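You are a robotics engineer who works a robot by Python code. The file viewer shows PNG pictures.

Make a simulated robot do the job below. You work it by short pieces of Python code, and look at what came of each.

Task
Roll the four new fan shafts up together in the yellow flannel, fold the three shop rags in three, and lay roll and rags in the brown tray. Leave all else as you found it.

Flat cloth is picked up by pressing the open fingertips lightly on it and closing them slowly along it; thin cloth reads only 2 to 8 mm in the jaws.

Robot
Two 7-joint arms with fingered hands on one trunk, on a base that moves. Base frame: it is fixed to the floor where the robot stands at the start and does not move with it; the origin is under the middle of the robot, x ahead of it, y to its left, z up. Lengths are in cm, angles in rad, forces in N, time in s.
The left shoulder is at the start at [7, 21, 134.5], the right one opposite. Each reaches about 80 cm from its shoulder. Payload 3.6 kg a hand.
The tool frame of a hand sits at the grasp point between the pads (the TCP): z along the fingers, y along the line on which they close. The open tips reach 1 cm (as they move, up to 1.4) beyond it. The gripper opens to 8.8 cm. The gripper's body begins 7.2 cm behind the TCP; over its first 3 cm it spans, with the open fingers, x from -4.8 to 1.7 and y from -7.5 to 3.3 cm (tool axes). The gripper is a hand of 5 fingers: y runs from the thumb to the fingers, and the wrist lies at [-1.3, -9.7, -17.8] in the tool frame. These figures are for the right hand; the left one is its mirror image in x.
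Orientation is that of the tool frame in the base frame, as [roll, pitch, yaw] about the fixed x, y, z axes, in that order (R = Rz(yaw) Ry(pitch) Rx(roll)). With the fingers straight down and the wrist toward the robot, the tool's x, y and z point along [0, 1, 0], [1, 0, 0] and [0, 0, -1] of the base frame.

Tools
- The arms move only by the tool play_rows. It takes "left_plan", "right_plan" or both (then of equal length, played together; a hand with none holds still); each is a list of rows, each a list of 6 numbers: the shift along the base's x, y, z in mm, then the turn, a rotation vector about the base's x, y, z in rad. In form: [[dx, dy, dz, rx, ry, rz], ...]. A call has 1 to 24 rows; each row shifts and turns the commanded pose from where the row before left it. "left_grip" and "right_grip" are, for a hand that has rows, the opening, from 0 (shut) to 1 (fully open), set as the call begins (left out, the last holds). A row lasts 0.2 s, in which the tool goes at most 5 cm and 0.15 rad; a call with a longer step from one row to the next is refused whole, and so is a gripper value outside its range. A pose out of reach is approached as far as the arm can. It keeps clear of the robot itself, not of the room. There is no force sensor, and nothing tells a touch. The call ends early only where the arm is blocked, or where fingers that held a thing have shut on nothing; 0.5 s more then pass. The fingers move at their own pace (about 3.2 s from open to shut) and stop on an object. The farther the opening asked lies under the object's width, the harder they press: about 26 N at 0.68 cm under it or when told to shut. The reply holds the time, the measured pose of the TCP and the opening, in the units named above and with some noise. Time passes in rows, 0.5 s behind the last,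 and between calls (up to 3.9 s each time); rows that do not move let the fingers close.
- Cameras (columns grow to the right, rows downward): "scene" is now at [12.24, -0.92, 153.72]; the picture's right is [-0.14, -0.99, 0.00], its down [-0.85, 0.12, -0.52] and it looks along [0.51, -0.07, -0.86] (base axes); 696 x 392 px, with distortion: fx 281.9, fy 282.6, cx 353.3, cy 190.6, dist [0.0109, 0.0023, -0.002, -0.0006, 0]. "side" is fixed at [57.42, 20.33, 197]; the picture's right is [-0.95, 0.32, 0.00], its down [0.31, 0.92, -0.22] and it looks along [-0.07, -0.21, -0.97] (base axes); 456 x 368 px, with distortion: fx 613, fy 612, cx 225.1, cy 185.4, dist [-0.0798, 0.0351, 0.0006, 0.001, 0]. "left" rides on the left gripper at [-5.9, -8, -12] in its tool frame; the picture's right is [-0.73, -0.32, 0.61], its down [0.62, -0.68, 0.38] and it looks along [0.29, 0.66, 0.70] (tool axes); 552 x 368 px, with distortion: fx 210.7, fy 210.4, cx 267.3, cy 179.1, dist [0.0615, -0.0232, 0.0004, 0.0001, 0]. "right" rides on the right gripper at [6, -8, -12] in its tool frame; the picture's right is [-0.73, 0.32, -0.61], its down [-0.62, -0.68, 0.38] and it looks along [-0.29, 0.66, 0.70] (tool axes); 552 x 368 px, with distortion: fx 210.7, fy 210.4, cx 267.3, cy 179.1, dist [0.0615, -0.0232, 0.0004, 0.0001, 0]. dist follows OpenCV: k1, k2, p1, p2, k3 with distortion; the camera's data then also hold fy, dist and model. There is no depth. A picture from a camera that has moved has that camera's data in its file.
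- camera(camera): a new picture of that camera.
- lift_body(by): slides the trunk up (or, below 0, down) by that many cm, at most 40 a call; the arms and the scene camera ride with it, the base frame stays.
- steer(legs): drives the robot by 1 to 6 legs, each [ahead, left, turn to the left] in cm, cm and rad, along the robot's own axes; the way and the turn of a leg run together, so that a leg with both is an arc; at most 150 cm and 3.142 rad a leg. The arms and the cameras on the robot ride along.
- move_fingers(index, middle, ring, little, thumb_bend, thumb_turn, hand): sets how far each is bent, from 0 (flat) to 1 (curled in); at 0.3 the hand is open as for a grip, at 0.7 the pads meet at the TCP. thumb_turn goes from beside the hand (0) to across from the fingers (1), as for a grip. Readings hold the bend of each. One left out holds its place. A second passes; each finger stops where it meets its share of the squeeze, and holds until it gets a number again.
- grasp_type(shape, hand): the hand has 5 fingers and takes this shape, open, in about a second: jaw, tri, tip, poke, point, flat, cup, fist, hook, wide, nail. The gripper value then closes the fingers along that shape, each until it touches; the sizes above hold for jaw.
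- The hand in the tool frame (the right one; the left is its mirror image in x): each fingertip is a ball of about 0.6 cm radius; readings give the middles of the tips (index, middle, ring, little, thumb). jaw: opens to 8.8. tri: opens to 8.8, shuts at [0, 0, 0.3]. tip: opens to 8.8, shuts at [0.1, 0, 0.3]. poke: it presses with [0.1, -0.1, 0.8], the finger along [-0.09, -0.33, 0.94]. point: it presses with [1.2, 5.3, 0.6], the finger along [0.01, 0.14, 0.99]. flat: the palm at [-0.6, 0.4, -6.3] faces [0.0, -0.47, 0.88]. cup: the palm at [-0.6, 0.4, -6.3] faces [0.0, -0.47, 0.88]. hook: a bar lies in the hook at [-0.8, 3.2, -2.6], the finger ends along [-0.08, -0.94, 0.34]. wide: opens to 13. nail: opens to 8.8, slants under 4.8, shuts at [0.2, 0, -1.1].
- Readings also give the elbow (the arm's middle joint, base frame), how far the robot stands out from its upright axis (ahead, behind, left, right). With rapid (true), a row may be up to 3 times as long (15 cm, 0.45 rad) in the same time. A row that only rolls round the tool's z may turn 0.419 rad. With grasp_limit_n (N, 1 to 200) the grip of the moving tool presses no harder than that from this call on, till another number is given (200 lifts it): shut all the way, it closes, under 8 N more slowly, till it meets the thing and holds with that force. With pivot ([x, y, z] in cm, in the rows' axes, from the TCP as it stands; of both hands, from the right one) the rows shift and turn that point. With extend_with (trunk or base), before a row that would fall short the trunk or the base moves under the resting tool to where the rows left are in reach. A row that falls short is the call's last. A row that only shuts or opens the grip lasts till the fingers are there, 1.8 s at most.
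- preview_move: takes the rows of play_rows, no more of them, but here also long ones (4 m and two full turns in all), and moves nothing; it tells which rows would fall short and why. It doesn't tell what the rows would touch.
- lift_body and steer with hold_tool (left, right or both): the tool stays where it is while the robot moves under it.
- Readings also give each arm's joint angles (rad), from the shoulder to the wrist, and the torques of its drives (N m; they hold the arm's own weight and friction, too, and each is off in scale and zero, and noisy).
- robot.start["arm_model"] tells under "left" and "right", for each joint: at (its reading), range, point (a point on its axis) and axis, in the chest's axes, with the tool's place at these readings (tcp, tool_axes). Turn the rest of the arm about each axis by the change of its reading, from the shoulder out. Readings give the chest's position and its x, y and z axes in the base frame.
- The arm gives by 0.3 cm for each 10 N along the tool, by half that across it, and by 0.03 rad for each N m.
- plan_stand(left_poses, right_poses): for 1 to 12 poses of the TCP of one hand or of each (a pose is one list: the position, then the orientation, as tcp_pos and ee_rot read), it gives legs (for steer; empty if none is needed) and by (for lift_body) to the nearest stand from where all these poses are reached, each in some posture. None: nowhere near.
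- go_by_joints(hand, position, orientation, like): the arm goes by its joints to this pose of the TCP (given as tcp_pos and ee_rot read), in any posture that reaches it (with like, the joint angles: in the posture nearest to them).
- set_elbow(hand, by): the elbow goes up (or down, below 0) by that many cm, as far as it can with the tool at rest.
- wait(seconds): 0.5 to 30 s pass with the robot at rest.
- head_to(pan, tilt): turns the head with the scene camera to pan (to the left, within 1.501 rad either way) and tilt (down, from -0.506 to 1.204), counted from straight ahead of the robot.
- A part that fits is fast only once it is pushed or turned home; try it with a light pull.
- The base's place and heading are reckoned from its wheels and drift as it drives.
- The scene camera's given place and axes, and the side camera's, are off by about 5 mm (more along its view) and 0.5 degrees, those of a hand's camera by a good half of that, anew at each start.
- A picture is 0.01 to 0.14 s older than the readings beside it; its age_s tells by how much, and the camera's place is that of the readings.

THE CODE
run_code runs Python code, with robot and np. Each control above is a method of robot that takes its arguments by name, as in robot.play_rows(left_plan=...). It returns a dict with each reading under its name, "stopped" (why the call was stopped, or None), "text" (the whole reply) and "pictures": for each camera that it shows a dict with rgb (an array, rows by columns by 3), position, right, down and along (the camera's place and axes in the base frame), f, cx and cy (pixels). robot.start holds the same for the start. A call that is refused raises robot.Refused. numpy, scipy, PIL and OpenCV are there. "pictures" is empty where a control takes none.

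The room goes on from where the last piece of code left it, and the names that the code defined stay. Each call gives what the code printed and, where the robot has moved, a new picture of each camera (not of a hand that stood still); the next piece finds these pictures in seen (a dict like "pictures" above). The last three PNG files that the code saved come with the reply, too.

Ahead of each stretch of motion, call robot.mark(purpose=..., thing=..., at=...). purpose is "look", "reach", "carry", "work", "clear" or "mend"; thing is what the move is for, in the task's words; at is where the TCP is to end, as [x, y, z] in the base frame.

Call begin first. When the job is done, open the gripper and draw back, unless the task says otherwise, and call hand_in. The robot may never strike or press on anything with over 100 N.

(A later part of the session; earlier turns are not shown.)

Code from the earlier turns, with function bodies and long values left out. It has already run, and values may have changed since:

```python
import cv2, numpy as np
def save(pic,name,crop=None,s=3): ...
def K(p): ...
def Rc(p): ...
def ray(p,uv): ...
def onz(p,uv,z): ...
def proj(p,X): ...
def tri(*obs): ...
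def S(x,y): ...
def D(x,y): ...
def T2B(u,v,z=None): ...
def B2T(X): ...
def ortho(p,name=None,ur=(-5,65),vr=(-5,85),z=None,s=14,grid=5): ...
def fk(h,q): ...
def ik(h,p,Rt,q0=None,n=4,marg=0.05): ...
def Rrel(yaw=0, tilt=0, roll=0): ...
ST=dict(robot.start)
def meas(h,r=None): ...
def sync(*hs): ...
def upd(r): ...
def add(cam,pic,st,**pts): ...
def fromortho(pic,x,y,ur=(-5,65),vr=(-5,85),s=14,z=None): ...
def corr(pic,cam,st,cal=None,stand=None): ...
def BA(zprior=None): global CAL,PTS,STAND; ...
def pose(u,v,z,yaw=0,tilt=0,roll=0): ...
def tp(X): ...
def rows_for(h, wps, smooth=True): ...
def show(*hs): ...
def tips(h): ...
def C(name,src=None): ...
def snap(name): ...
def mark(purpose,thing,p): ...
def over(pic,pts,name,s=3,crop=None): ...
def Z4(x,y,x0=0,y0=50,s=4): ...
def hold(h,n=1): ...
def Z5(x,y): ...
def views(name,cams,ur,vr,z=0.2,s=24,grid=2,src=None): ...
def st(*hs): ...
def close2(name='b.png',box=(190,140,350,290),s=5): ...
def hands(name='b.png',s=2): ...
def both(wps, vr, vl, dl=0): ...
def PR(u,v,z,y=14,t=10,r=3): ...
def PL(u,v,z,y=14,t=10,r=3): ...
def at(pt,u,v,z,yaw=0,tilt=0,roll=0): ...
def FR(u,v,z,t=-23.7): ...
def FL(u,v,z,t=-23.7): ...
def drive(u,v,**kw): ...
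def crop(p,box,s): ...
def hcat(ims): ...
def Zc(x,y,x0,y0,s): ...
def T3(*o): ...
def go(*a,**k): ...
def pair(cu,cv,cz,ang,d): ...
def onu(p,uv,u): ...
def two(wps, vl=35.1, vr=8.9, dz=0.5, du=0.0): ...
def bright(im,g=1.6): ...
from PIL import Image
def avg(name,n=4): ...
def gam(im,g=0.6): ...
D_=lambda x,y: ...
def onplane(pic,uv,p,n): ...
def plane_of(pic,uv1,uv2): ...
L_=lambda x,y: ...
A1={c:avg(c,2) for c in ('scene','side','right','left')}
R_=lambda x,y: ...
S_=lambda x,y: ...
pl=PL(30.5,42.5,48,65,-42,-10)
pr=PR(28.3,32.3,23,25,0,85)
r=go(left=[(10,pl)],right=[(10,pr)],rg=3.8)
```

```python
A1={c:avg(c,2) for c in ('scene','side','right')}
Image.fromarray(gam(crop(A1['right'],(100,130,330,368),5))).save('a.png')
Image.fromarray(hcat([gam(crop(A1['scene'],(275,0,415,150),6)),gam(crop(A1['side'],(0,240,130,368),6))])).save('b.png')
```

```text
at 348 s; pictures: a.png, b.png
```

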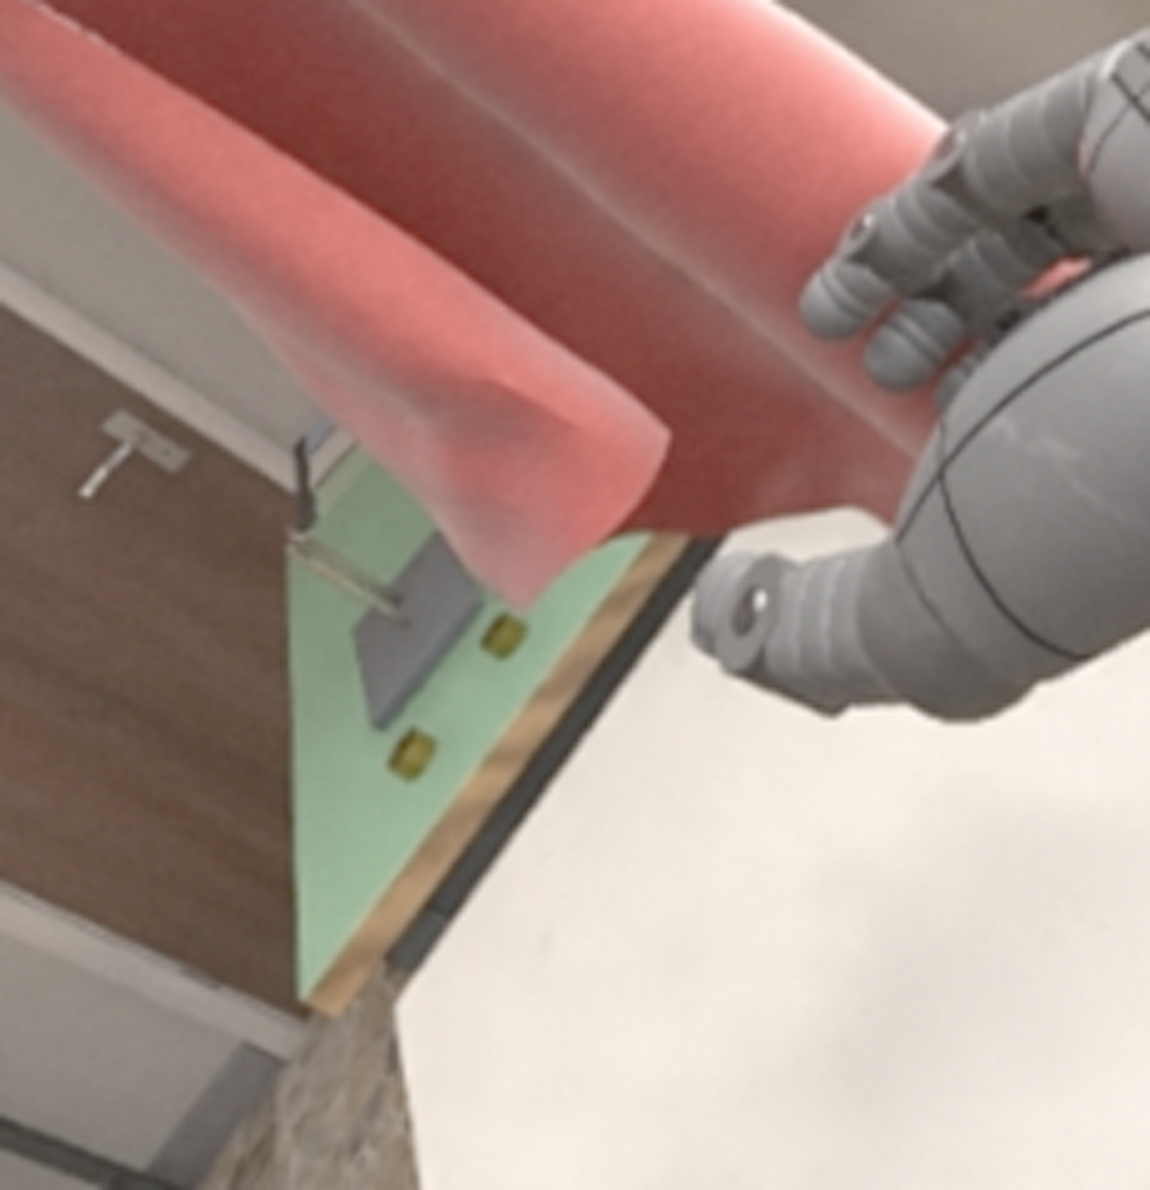

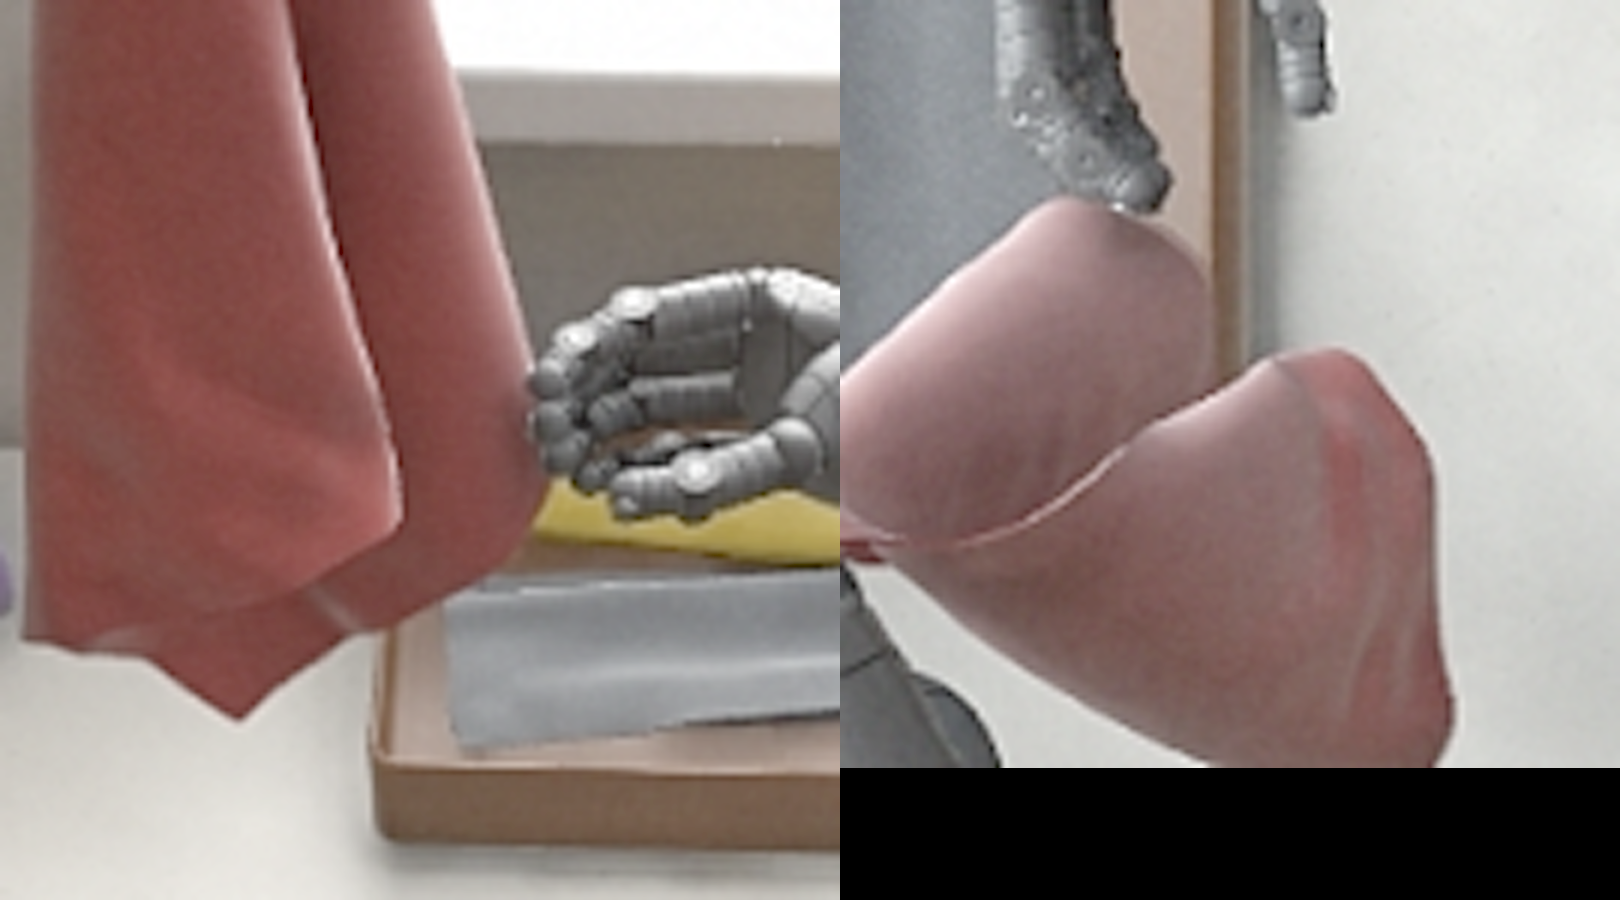

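```python
R_=lambda x,y:(A1['right'],Zc(x,y,100,130,5))
c=T3(R_(671,433),S_(401,520)); T3(R_(671,433),D_(1340,348));T3(R_(671,433),D_(1300,352))
T3(R_(620,525),S_(320,580))
T3(R_(525,612),S_(25,637))
for z in (20,22,24): print(z,onplane(*D_(1425,450),np.array([0,0,z]),np.array([0,0,1.])),onplane(*D_(1210,290),np.array([0,0,z]),np.array([0,0,1.])),onplane(*D_(1340,348),np.array([0,0,z]),np.array([0,0,1.])))
print(np.linalg.norm(c-np.array([30.5,42.6,47.9])))
print(ST['right_joint angles'])
```

```text
[27.12 38.13 22.23] [0.8, 0.8]
[26.46 38.29 22.61] [1.15, 1.15]
[26.96 38.34 22.7 ] [0.64, 0.64]
[25.36 40.48 21.21] [0.57, 0.57]
[22.79 48.59 19.78] [0.62, 0.62]
20 [23.68 40.99 20.  ] [29.33 36.39 20.  ] [25.87 38.16 20.  ]
22 [23.27 41.05 22.  ] [28.8  36.54 22.  ] [25.41 38.28 22.  ]
24 [22.86 41.11 24.  ] [28.28 36.69 24.  ] [24.96 38.39 24.  ]
26.274821036508023
[1.738, 0.66, -2.203, 1.445, 0.688, 0.766, 2.423]
at 348 s; pictures: none, as the robot has not moved
```

```python
A1={c:avg(c,3) for c in ('scene','side','right','left')}
Image.fromarray(gam(crop(A1['right'],(160,170,280,270),9),.9)).save('a.png')
Image.fromarray(hcat([gam(crop(A1['scene'],(305,40,375,120),11)),gam(crop(A1['side'],(45,270,115,350),11))])).save('b.png')
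```

```text
at 352 s; pictures: a.png, b.png
```

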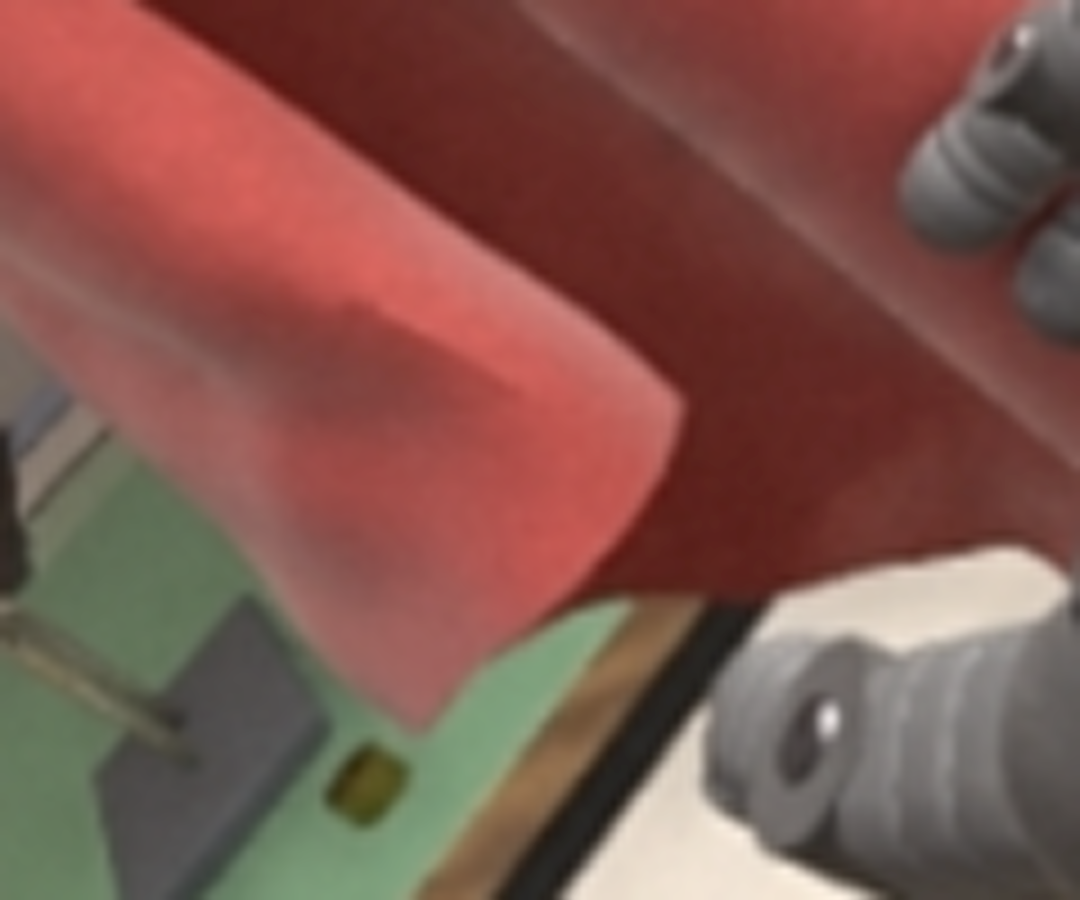

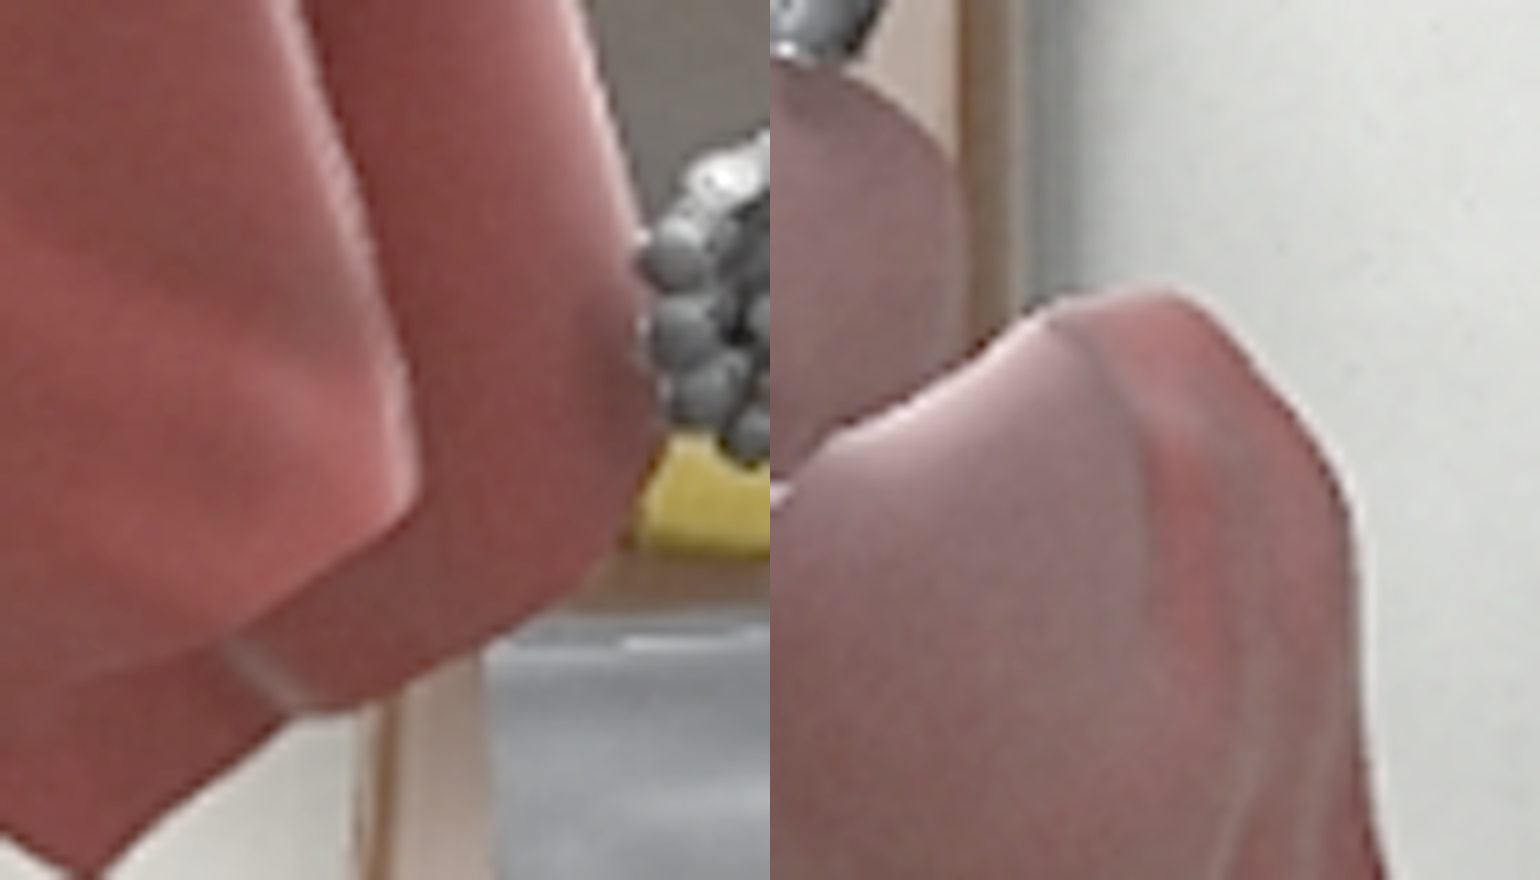

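```python
def dens(pts,n=20):
    pts=np.array(pts,float);return np.vstack([np.linspace(a,b,n,endpoint=False) for a,b in zip(pts[:-1],pts[1:])]+[pts[-1:]])
R_=lambda x,y:(A1['right'],Zc(x,y,160,170,9));S_=lambda x,y:(A1['scene'],Zc(x,y,305,40,11));D_=lambda x,y:(A1['side'],Zc(x-770,y,45,270,11))
rc=dens([(686,405),(675,450),(655,490),(610,550),(560,605),(480,665),(425,735)],10)
for s in [(418,490),(410,512),(380,532),(330,560),(230,625),(150,660)]:
    res=[tri(R_(*q),S_(*s)) for q in rc];i=int(np.argmin([r[1][0] for r in res]));print(s,rc[i].round(),tp(res[i][0]),res[i][1])
o,d=ray(*R_(686,405));print('cam',tp(o))
for t in range(15,27):
    X=o+d/np.linalg.norm(d)*t;ps=proj(A1['scene'],X)[0];pd=proj(A1['side'],X)[0]
    print(t,tp(X),((ps-[305,40]+.5)*11).round(),((pd-[45,270]+.5)*11+[770,0]).round(),np.linalg.norm(tp(X)-[30.5,42.6,47.9]).round(1))
```

```text
(418, 490) [580. 583.] [25.72 37.69 22.76] [0.01, 0.01]
(410, 512) [520. 635.] [25.01 37.79 22.91] [0.0, 0.0]
(380, 532) [488. 659.] [24.62 38.25 22.85] [0.01, 0.01]
(330, 560) [469. 679.] [24.31 39.03 22.58] [0.01, 0.01]
(230, 625) [425. 735.] [23.47 40.57 22.03] [0.01, 0.01]
(150, 660) [425. 735.] [23.32 41.85 21.52] [0.04, 0.04]
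cam [25.73 18.66 30.17]
15 [27.22 32.63 24.92] [748. 306.] [1006.  -97.] 25.3
16 [27.32 33.57 24.57] [686. 322.] [1007.  -28.] 25.2
17 [27.42 34.5  24.22] [624. 339.] [1008.   41.] 25.2
18 [27.52 35.43 23.87] [564. 355.] [1008.  110.] 25.2
19 [27.62 36.36 23.53] [504. 370.] [1009.  178.] 25.3
20 [27.72 37.29 23.18] [446. 386.] [1010.  247.] 25.4
21 [27.82 38.22 22.83] [388. 401.] [1011.  315.] 25.6
22 [27.91 39.15 22.48] [331. 416.] [1012.  382.] 25.8
23 [28.01 40.09 22.13] [274. 431.] [1012.  450.] 26.0
24 [28.11 41.02 21.78] [219. 446.] [1013.  517.] 26.3
25 [28.21 41.95 21.43] [164. 460.] [1014.  584.] 26.6
26 [28.31 42.88 21.08] [110. 474.] [1015.  651.] 26.9
at 352 s; pictures: none, as the robot has not moved
```

```python
Image.fromarray(gam(crop(A1['right'],(0,0,320,270),4),.7)).save('a.png')
Image.fromarray(gam(crop(A1['left'],(250,180,552,368),4),.5)).save('c.png')
Image.fromarray(gam(crop(A1['side'],(0,265,115,368),10),.7)).save('b.png')
```

```text
at 352 s; pictures: a.png, c.png, b.png
```

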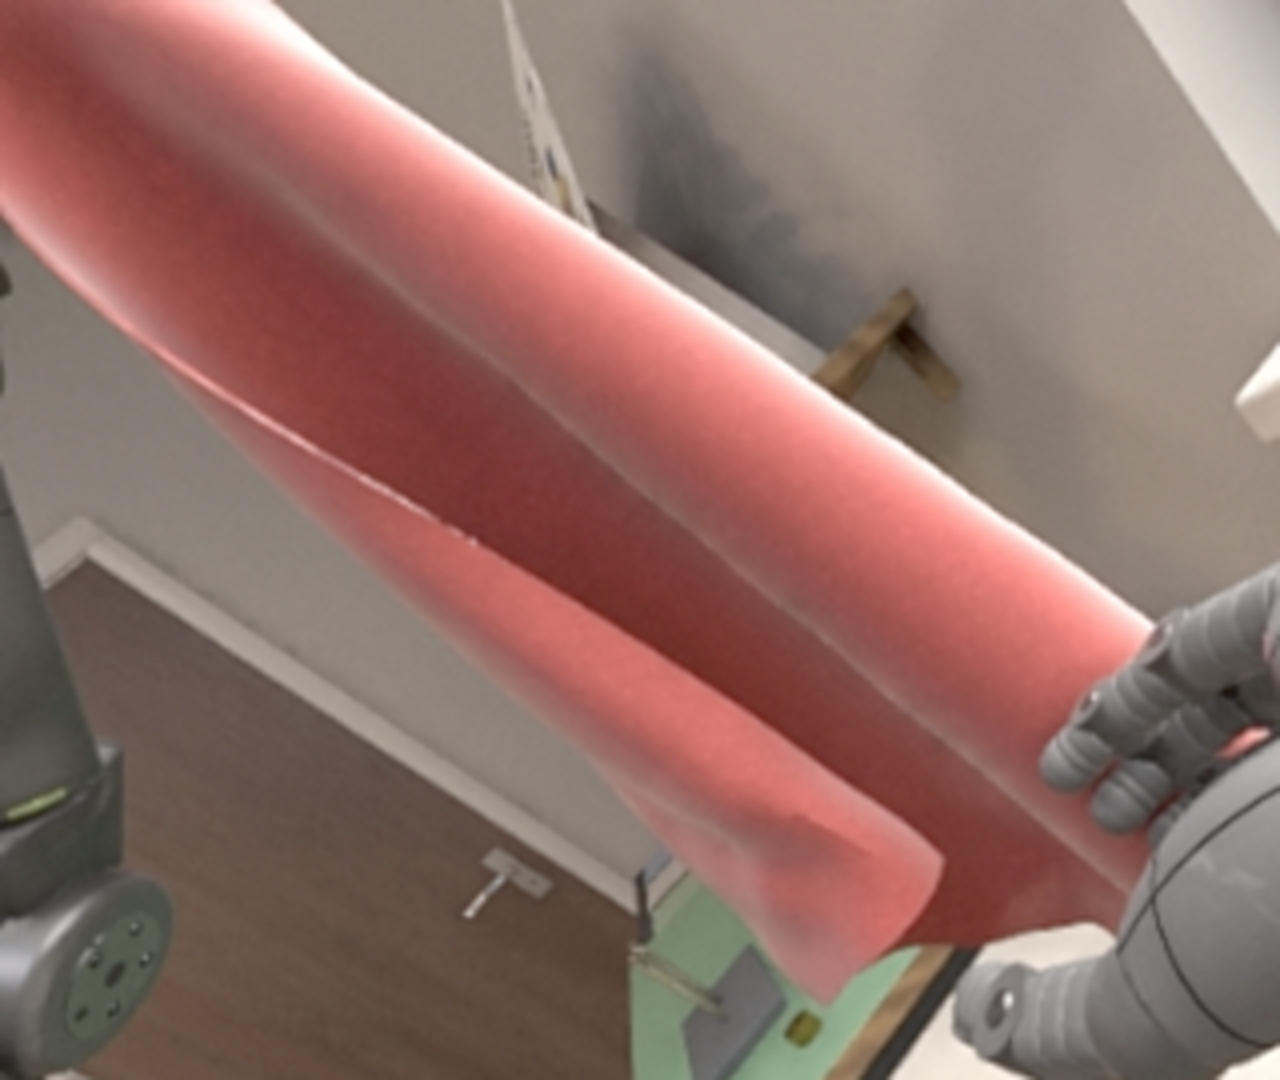

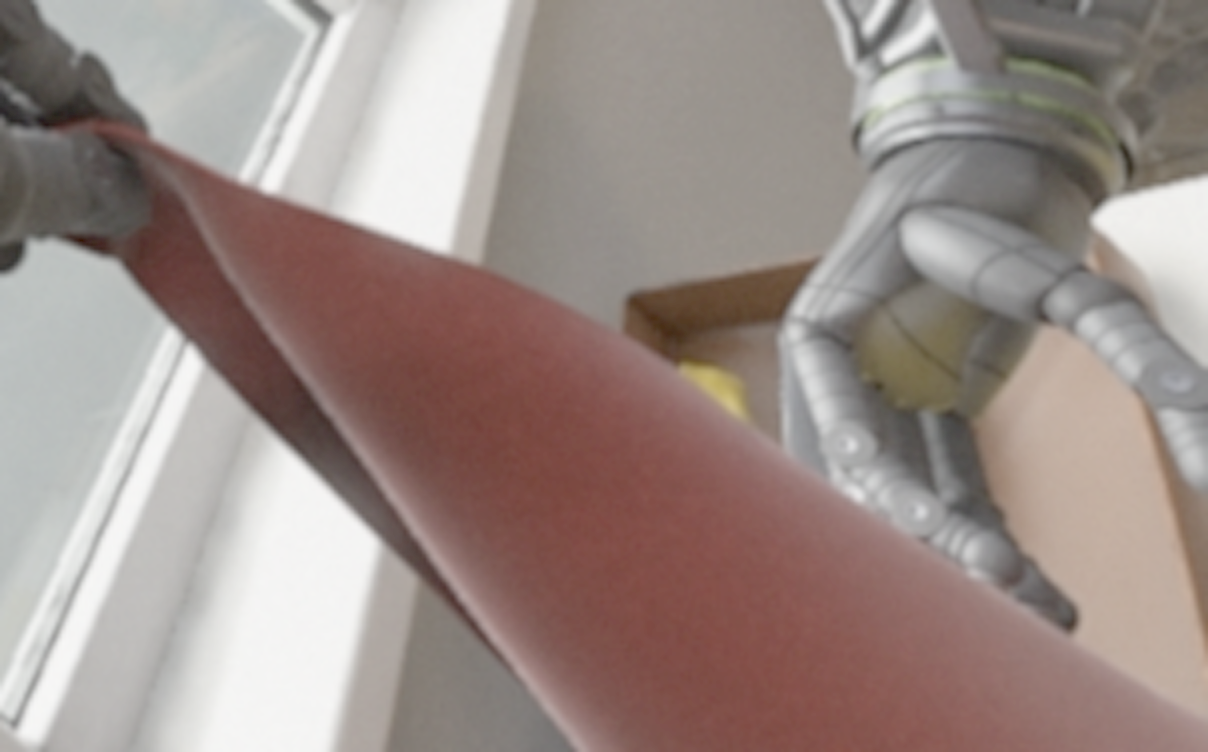

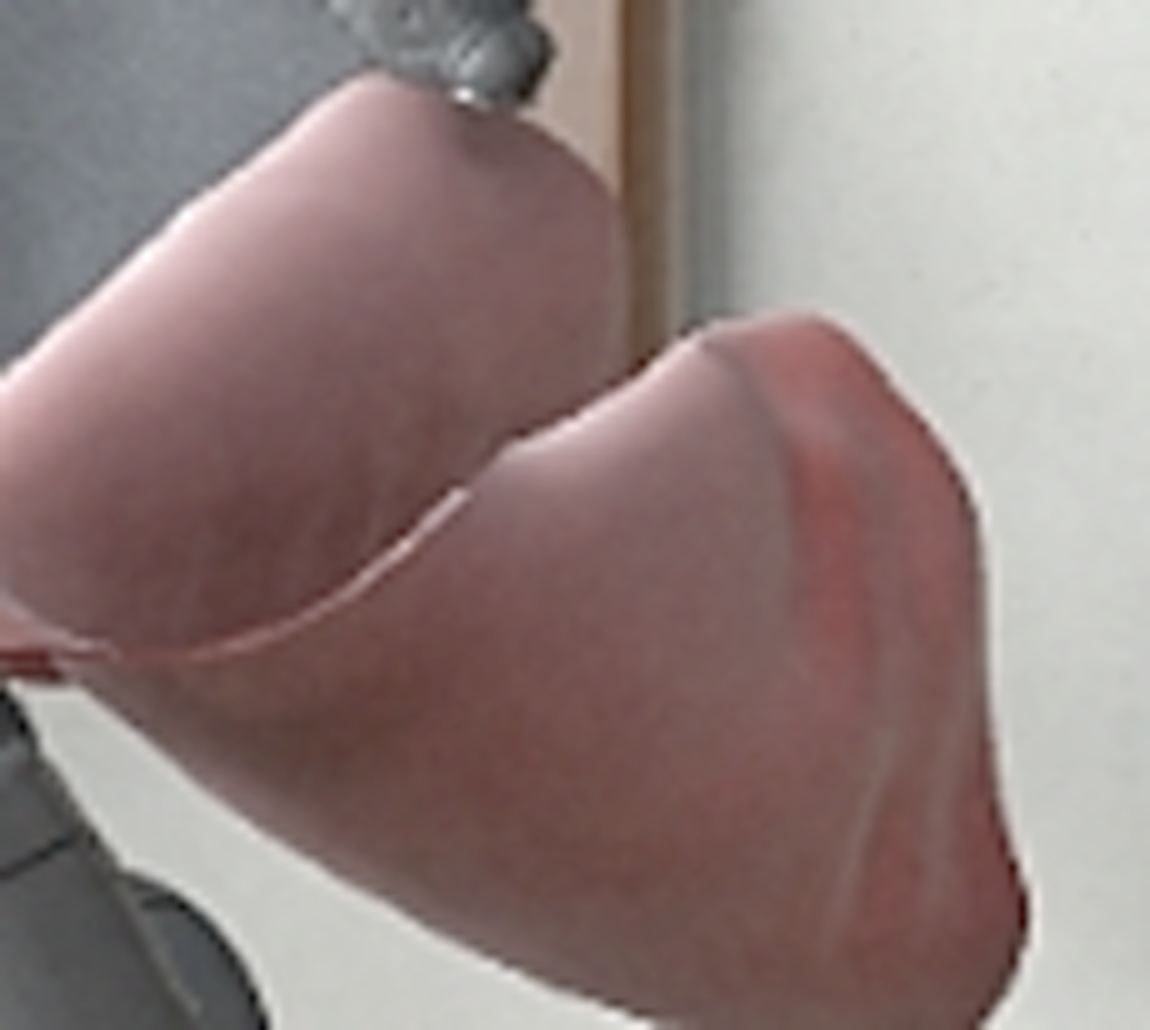

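```python
R_=lambda x,y:(A1['right'],Zc(x,y,0,0,4));D_=lambda x,y:(A1['side'],Zc(x,y,0,265,10));S_=lambda x,y:(A1['scene'],Zc(x,y,275,0,6))
rc=dens([(0,215),(60,280),(160,358),(300,440),(480,545),(650,655),(800,755),(900,820),(943,860)],15)
P=[]
for s in [(180,660),(280,632),(350,590),(410,545),(468,490),(510,450),(580,420),(640,380),(700,337)]:
    res=[tri(R_(*q),D_(*s)) for q in rc];i=int(np.argmin([r[1][0] for r in res]));print(s,rc[i].round(),tp(res[i][0]),res[i][1]);P.append(tp(res[i][0]))
print()
for s in [(288,0),(305,110),(325,220),(355,330),(385,420),(400,480)]:
    res=[tri(R_(*q),S_(*s)) for q in rc];i=int(np.argmin([r[1][0] for r in res]));print(s,rc[i].round(),tp(res[i][0]),res[i][1])
st('left')
```

```text
(180, 660) [  0. 215.] [27.34 43.12 44.92] [0.8, 0.8]
(280, 632) [  0. 215.] [26.83 42.75 44.46] [0.26, 0.26]
(350, 590) [ 16. 232.] [26.49 42.22 43.68] [0.01, 0.01]
(410, 545) [ 93. 306.] [26.3  41.69 41.82] [0.0, 0.0]
(468, 490) [291. 435.] [26.61 40.93 38.13] [0.0, 0.0]
(510, 450) [491. 552.] [27.12 40.3  34.29] [0.0, 0.0]
(580, 420) [720. 702.] [27.56 39.71 29.01] [0.0, 0.0]
(640, 380) [900. 820.] [27.95 38.95 24.11] [0.01, 0.01]
(700, 337) [943. 860.] [27.57 38.28 22.78] [0.23, 0.23]

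(288, 0) [444. 524.] [26.98 40.07 35.16] [0.0, 0.0]
(305, 110) [559. 596.] [27.21 39.89 32.75] [0.05, 0.05]
(325, 220) [680. 675.] [27.45 39.62 29.98] [0.04, 0.04]
(355, 330) [807. 759.] [27.72 39.04 26.8 ] [0.03, 0.03]
(385, 420) [909. 828.] [27.88 38.35 24.01] [0.01, 0.01]
(400, 480) [943. 860.] [27.6  38.04 22.65] [0.32, 0.32]
left tips [[30.16, 41.87, 47.74], [31.51, 42.71, 47.71], [32.47, 43.95, 48.1], [33.2, 44.94, 49.1], [30.44, 42.71, 47.26]] tq [11.99, -1.75, 6.13, -1.1, 0.12, 0.81, -0.02]
at 352 s; pictures: none, as the robot has not moved
```

```python
Rw=[(4,PR(27.3,35,30,14,0,85)),(3,PR(26.7,38.6,33.3,8,0,85)),(4,PR(26.4,42.0,33.6,6,0,85))]
r=go(right=Rw,preview=True);assert 'every row' in r['text']
mark('mend','red shop rag',Rw[-1][1])
r=go(right=Rw,rg=3.4)
A1={c:snap(c) for c in ('scene','side','right','left')}
Image.fromarray(gam(crop(A1['right'],(100,100,370,340),4),.7)).save('a.png')
Image.fromarray(gam(crop(A1['side'],(0,255,125,368),8),.7)).save('b.png')
```

```text
every row is in reach
right fingertips at the last pose, as now bent (base frame): [[81.5, 13.0, 112.1], [81.5, 12.8, 110.6], [81.5, 12.4, 109.4], [81.5, 11.3, 108.1], [76.5, 13.6, 111.6]]
right tcp [26.36 42.1  33.62] err [-0.04  0.1   0.02] rot [-0.4  0.2 -0.1] open 3.42 elbow [ 4. -2. 31.]
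at 355 s; pictures: scene, right, side, a.png, b.png
```

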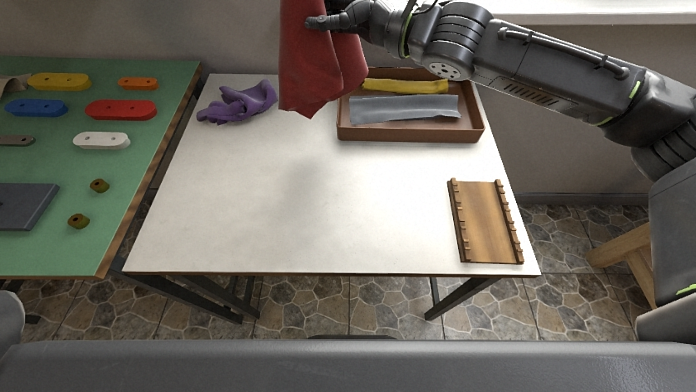

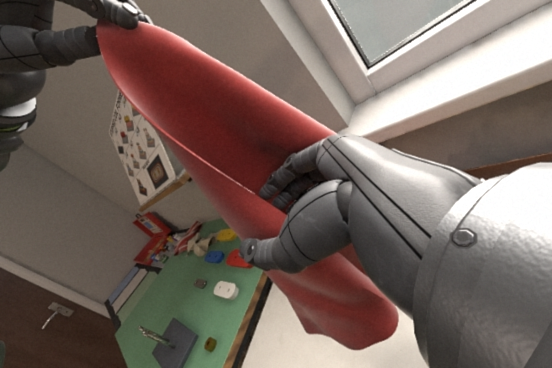

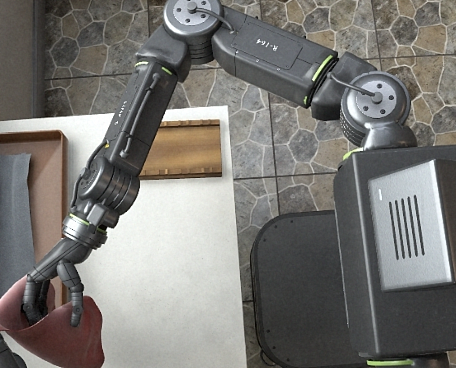

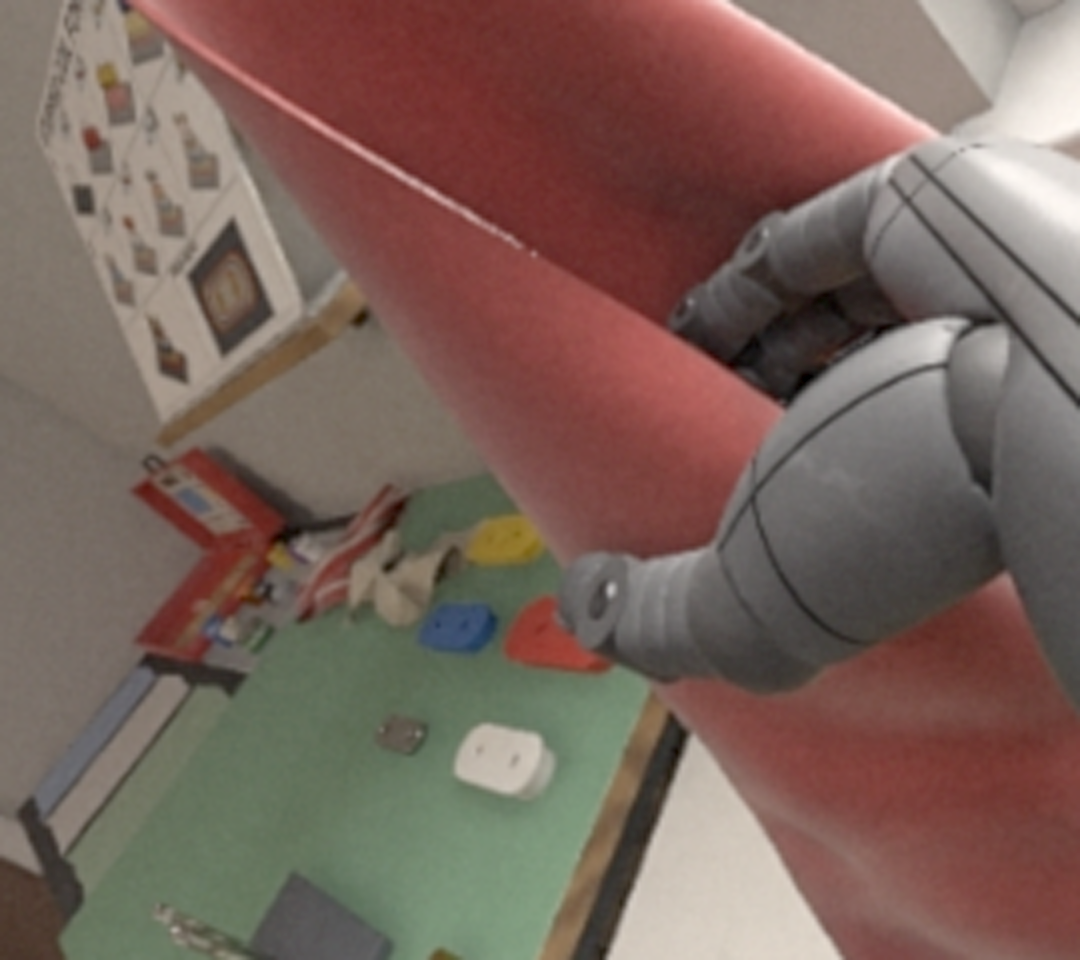

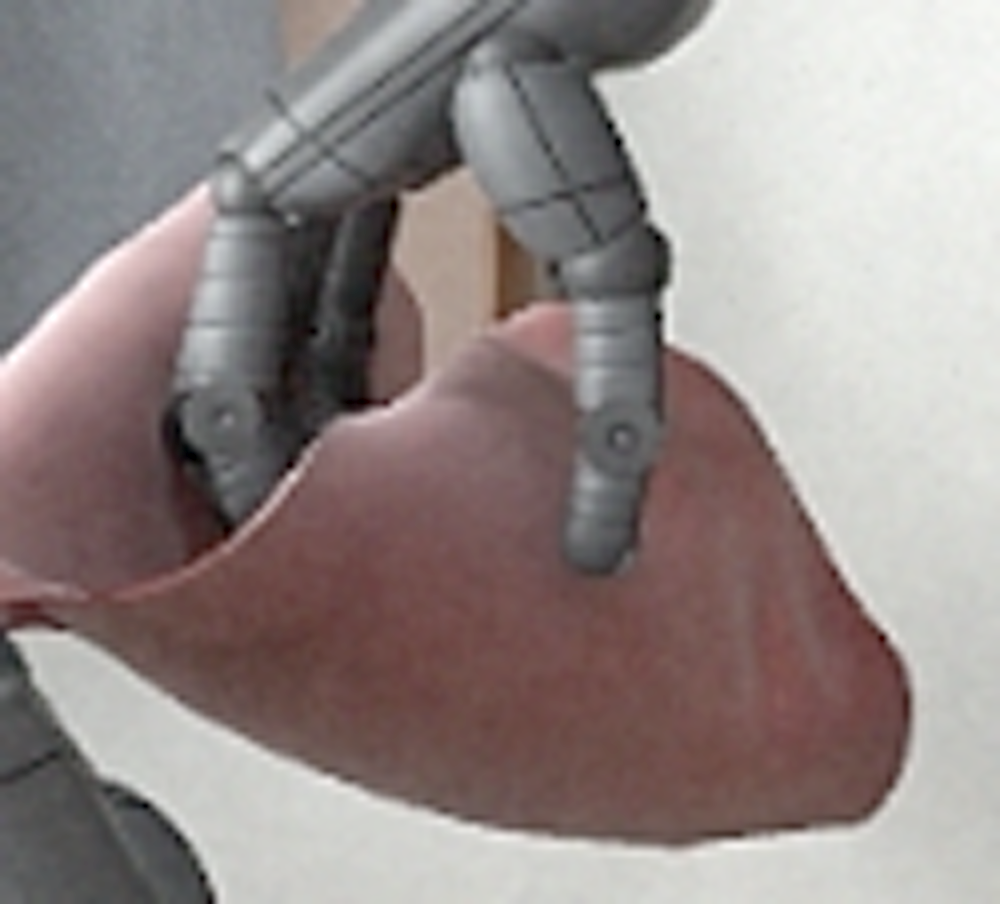

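```python
Rw=[(4,PR(26.0,41.9,33.0,8,0,85)),(7,PR(25.0,39.3,26.5,15,0,85))]
mark('mend','red shop rag',PR(25,37.5,24))
r=go(right=Rw,rg=1.3)
A1={c:snap(c) for c in ('scene','side','right','left')}
Image.fromarray(gam(crop(A1['right'],(100,100,370,340),4),.7)).save('a.png')
Image.fromarray(hcat([gam(crop(A1['scene'],(295,10,395,130),7)),gam(crop(A1['side'],(10,255,125,368),7),.7)])).save('b.png')
```

```text
right tcp [24.89 39.34 26.47] err [-0.11  0.04 -0.03] rot [-0.1  0.2 -0.3] open 1.22 elbow [ 4. -4. 34.]
at 359 s; pictures: scene, right, side, a.png, b.png
```

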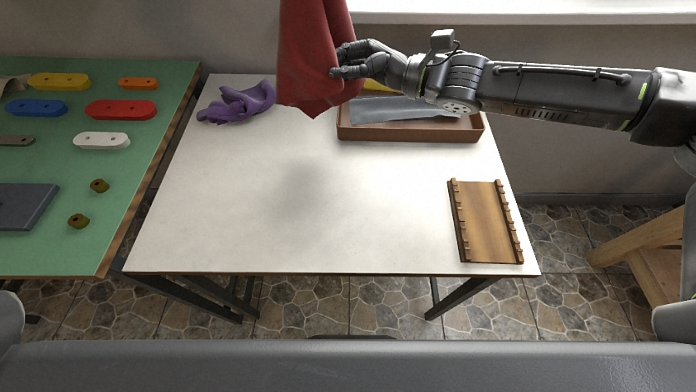

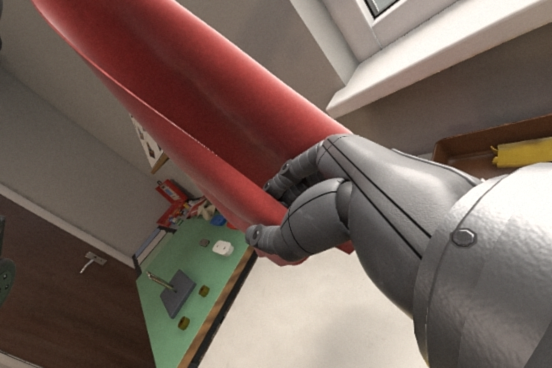

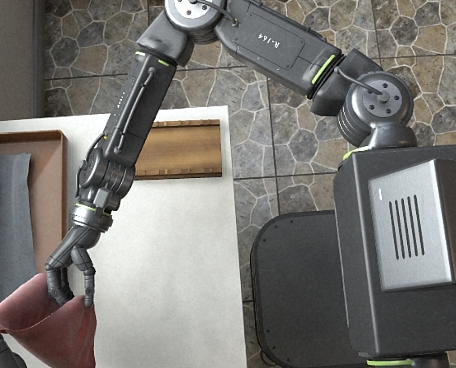

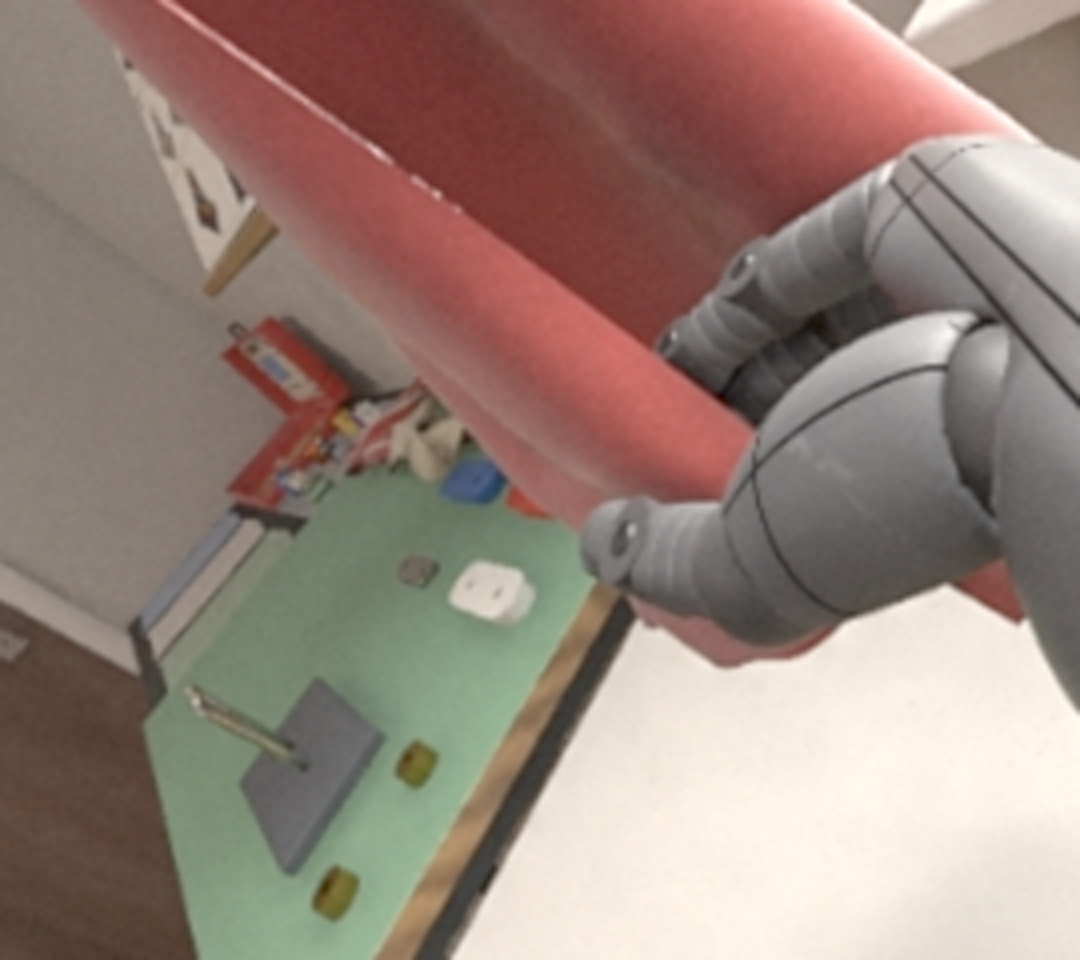

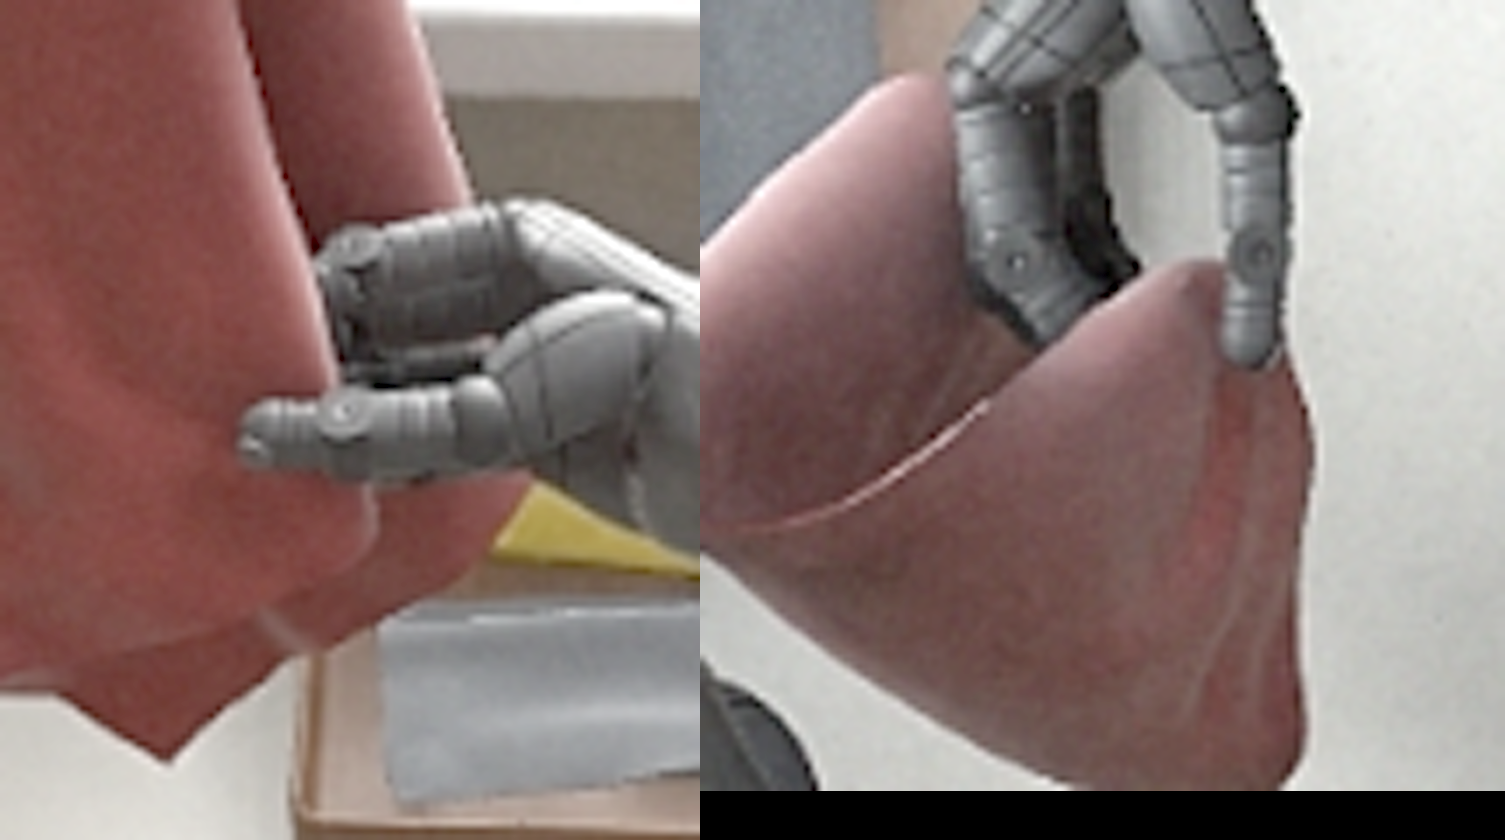

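```python
A1={c:avg(c,3) for c in ('scene','side','right')}
R_=lambda x,y:(A1['right'],Zc(x,y,100,100,4));D_=lambda x,y:(A1['side'],Zc(x-700,y,10,255,7));S_=lambda x,y:(A1['scene'],Zc(x,y,295,10,7))
rc=dens([(160,0),(440,195),(560,285),(660,360),(755,430),(900,537)],30)
for s in [(245,30),(280,190),(312,290),(335,380),(375,500),(378,530)]:
    res=[tri(R_(*q),S_(*s)) for q in rc];i=int(np.argmin([r[1][0] for r in res]));print(s,rc[i].round(),tp(res[i][0]),res[i][1])
for s in [(990,400),(1050,345),(1140,280),(1195,258)]:
    res=[tri(R_(*q),D_(*s)) for q in rc];i=int(np.argmin([r[1][0] for r in res]));print(s,rc[i].round(),tp(res[i][0]),res[i][1])
st('right')
Image.fromarray(hcat([gam(crop(A1['scene'],(320,45,375,105),14),.8),gam(crop(A1['side'],(50,270,105,330),14),.7)])).save('b.png')
```

```text
(245, 30) [365. 143.] [25.81 39.16 33.97] [0.03, 0.03]
(280, 190) [544. 273.] [26.01 38.67 30.7 ] [0.0, 0.0]
(312, 290) [653. 355.] [25.98 38.07 28.51] [0.0, 0.0]
(335, 380) [755. 430.] [26.04 37.63 26.33] [0.01, 0.01]
(375, 500) [900. 537.] [26.02 36.76 23.19] [0.03, 0.03]
(378, 530) [900. 537.] [25.95 36.82 22.76] [0.36, 0.36]
(990, 400) [160.   0.] [26.1  40.75 37.49] [0.08, 0.08]
(1050, 345) [393. 162.] [26.07 39.57 33.52] [0.0, 0.0]
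(1140, 280) [798. 462.] [26.31 37.89 25.03] [0.0, 0.0]
(1195, 258) [900. 537.] [25.95 37.23 22.76] [0.33, 0.33]
right tips [[25.94, 40.04, 26.9], [26.01, 39.9, 25.51], [26.16, 39.46, 24.13], [26.53, 38.44, 23.02], [23.48, 39.3, 26.52]] tq [11.67, 0.38, 7.24, 0.17, 0.09, 0.7, -0.07]
at 361 s; pictures: b.png
```

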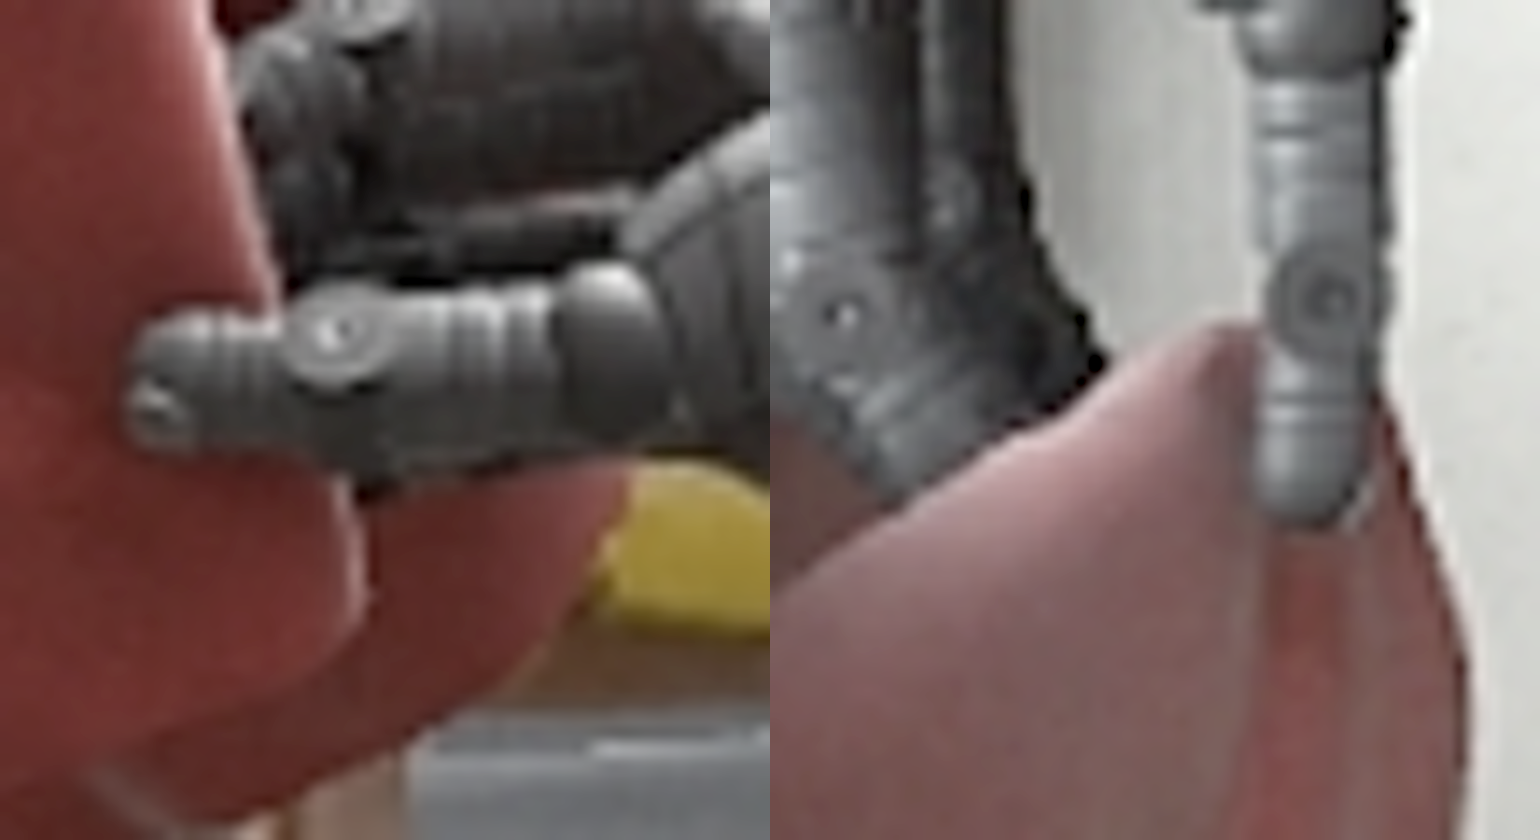

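```python
Rw=[(5,PR(24.8,37.3,24.2,22,0,85))]
r=go(right=Rw)
A1={c:avg(c,2) for c in ('scene','side','right')}
Image.fromarray(gam(crop(A1['right'],(160,140,340,290),6),.7)).save('a.png')
Image.fromarray(hcat([gam(crop(A1['scene'],(320,45,375,105),14),.8),gam(crop(A1['side'],(55,265,110,325),14),.7)])).save('b.png')
st('right')
```

```text
right tcp [24.65 37.4  24.18] err [-0.15  0.1  -0.02] rot [-0. -0. -0.] open 1.22 elbow [ 4. -3. 36.]
right tips [[25.6, 38.23, 24.62], [25.7, 38.1, 23.22], [25.91, 37.69, 21.85], [26.41, 36.72, 20.73], [23.26, 37.18, 24.22]] tq [13.08, -0.35, 7.07, -0.37, 0.26, 0.63, 0.0]
at 363 s; pictures: scene, right, side, a.png, b.png
```

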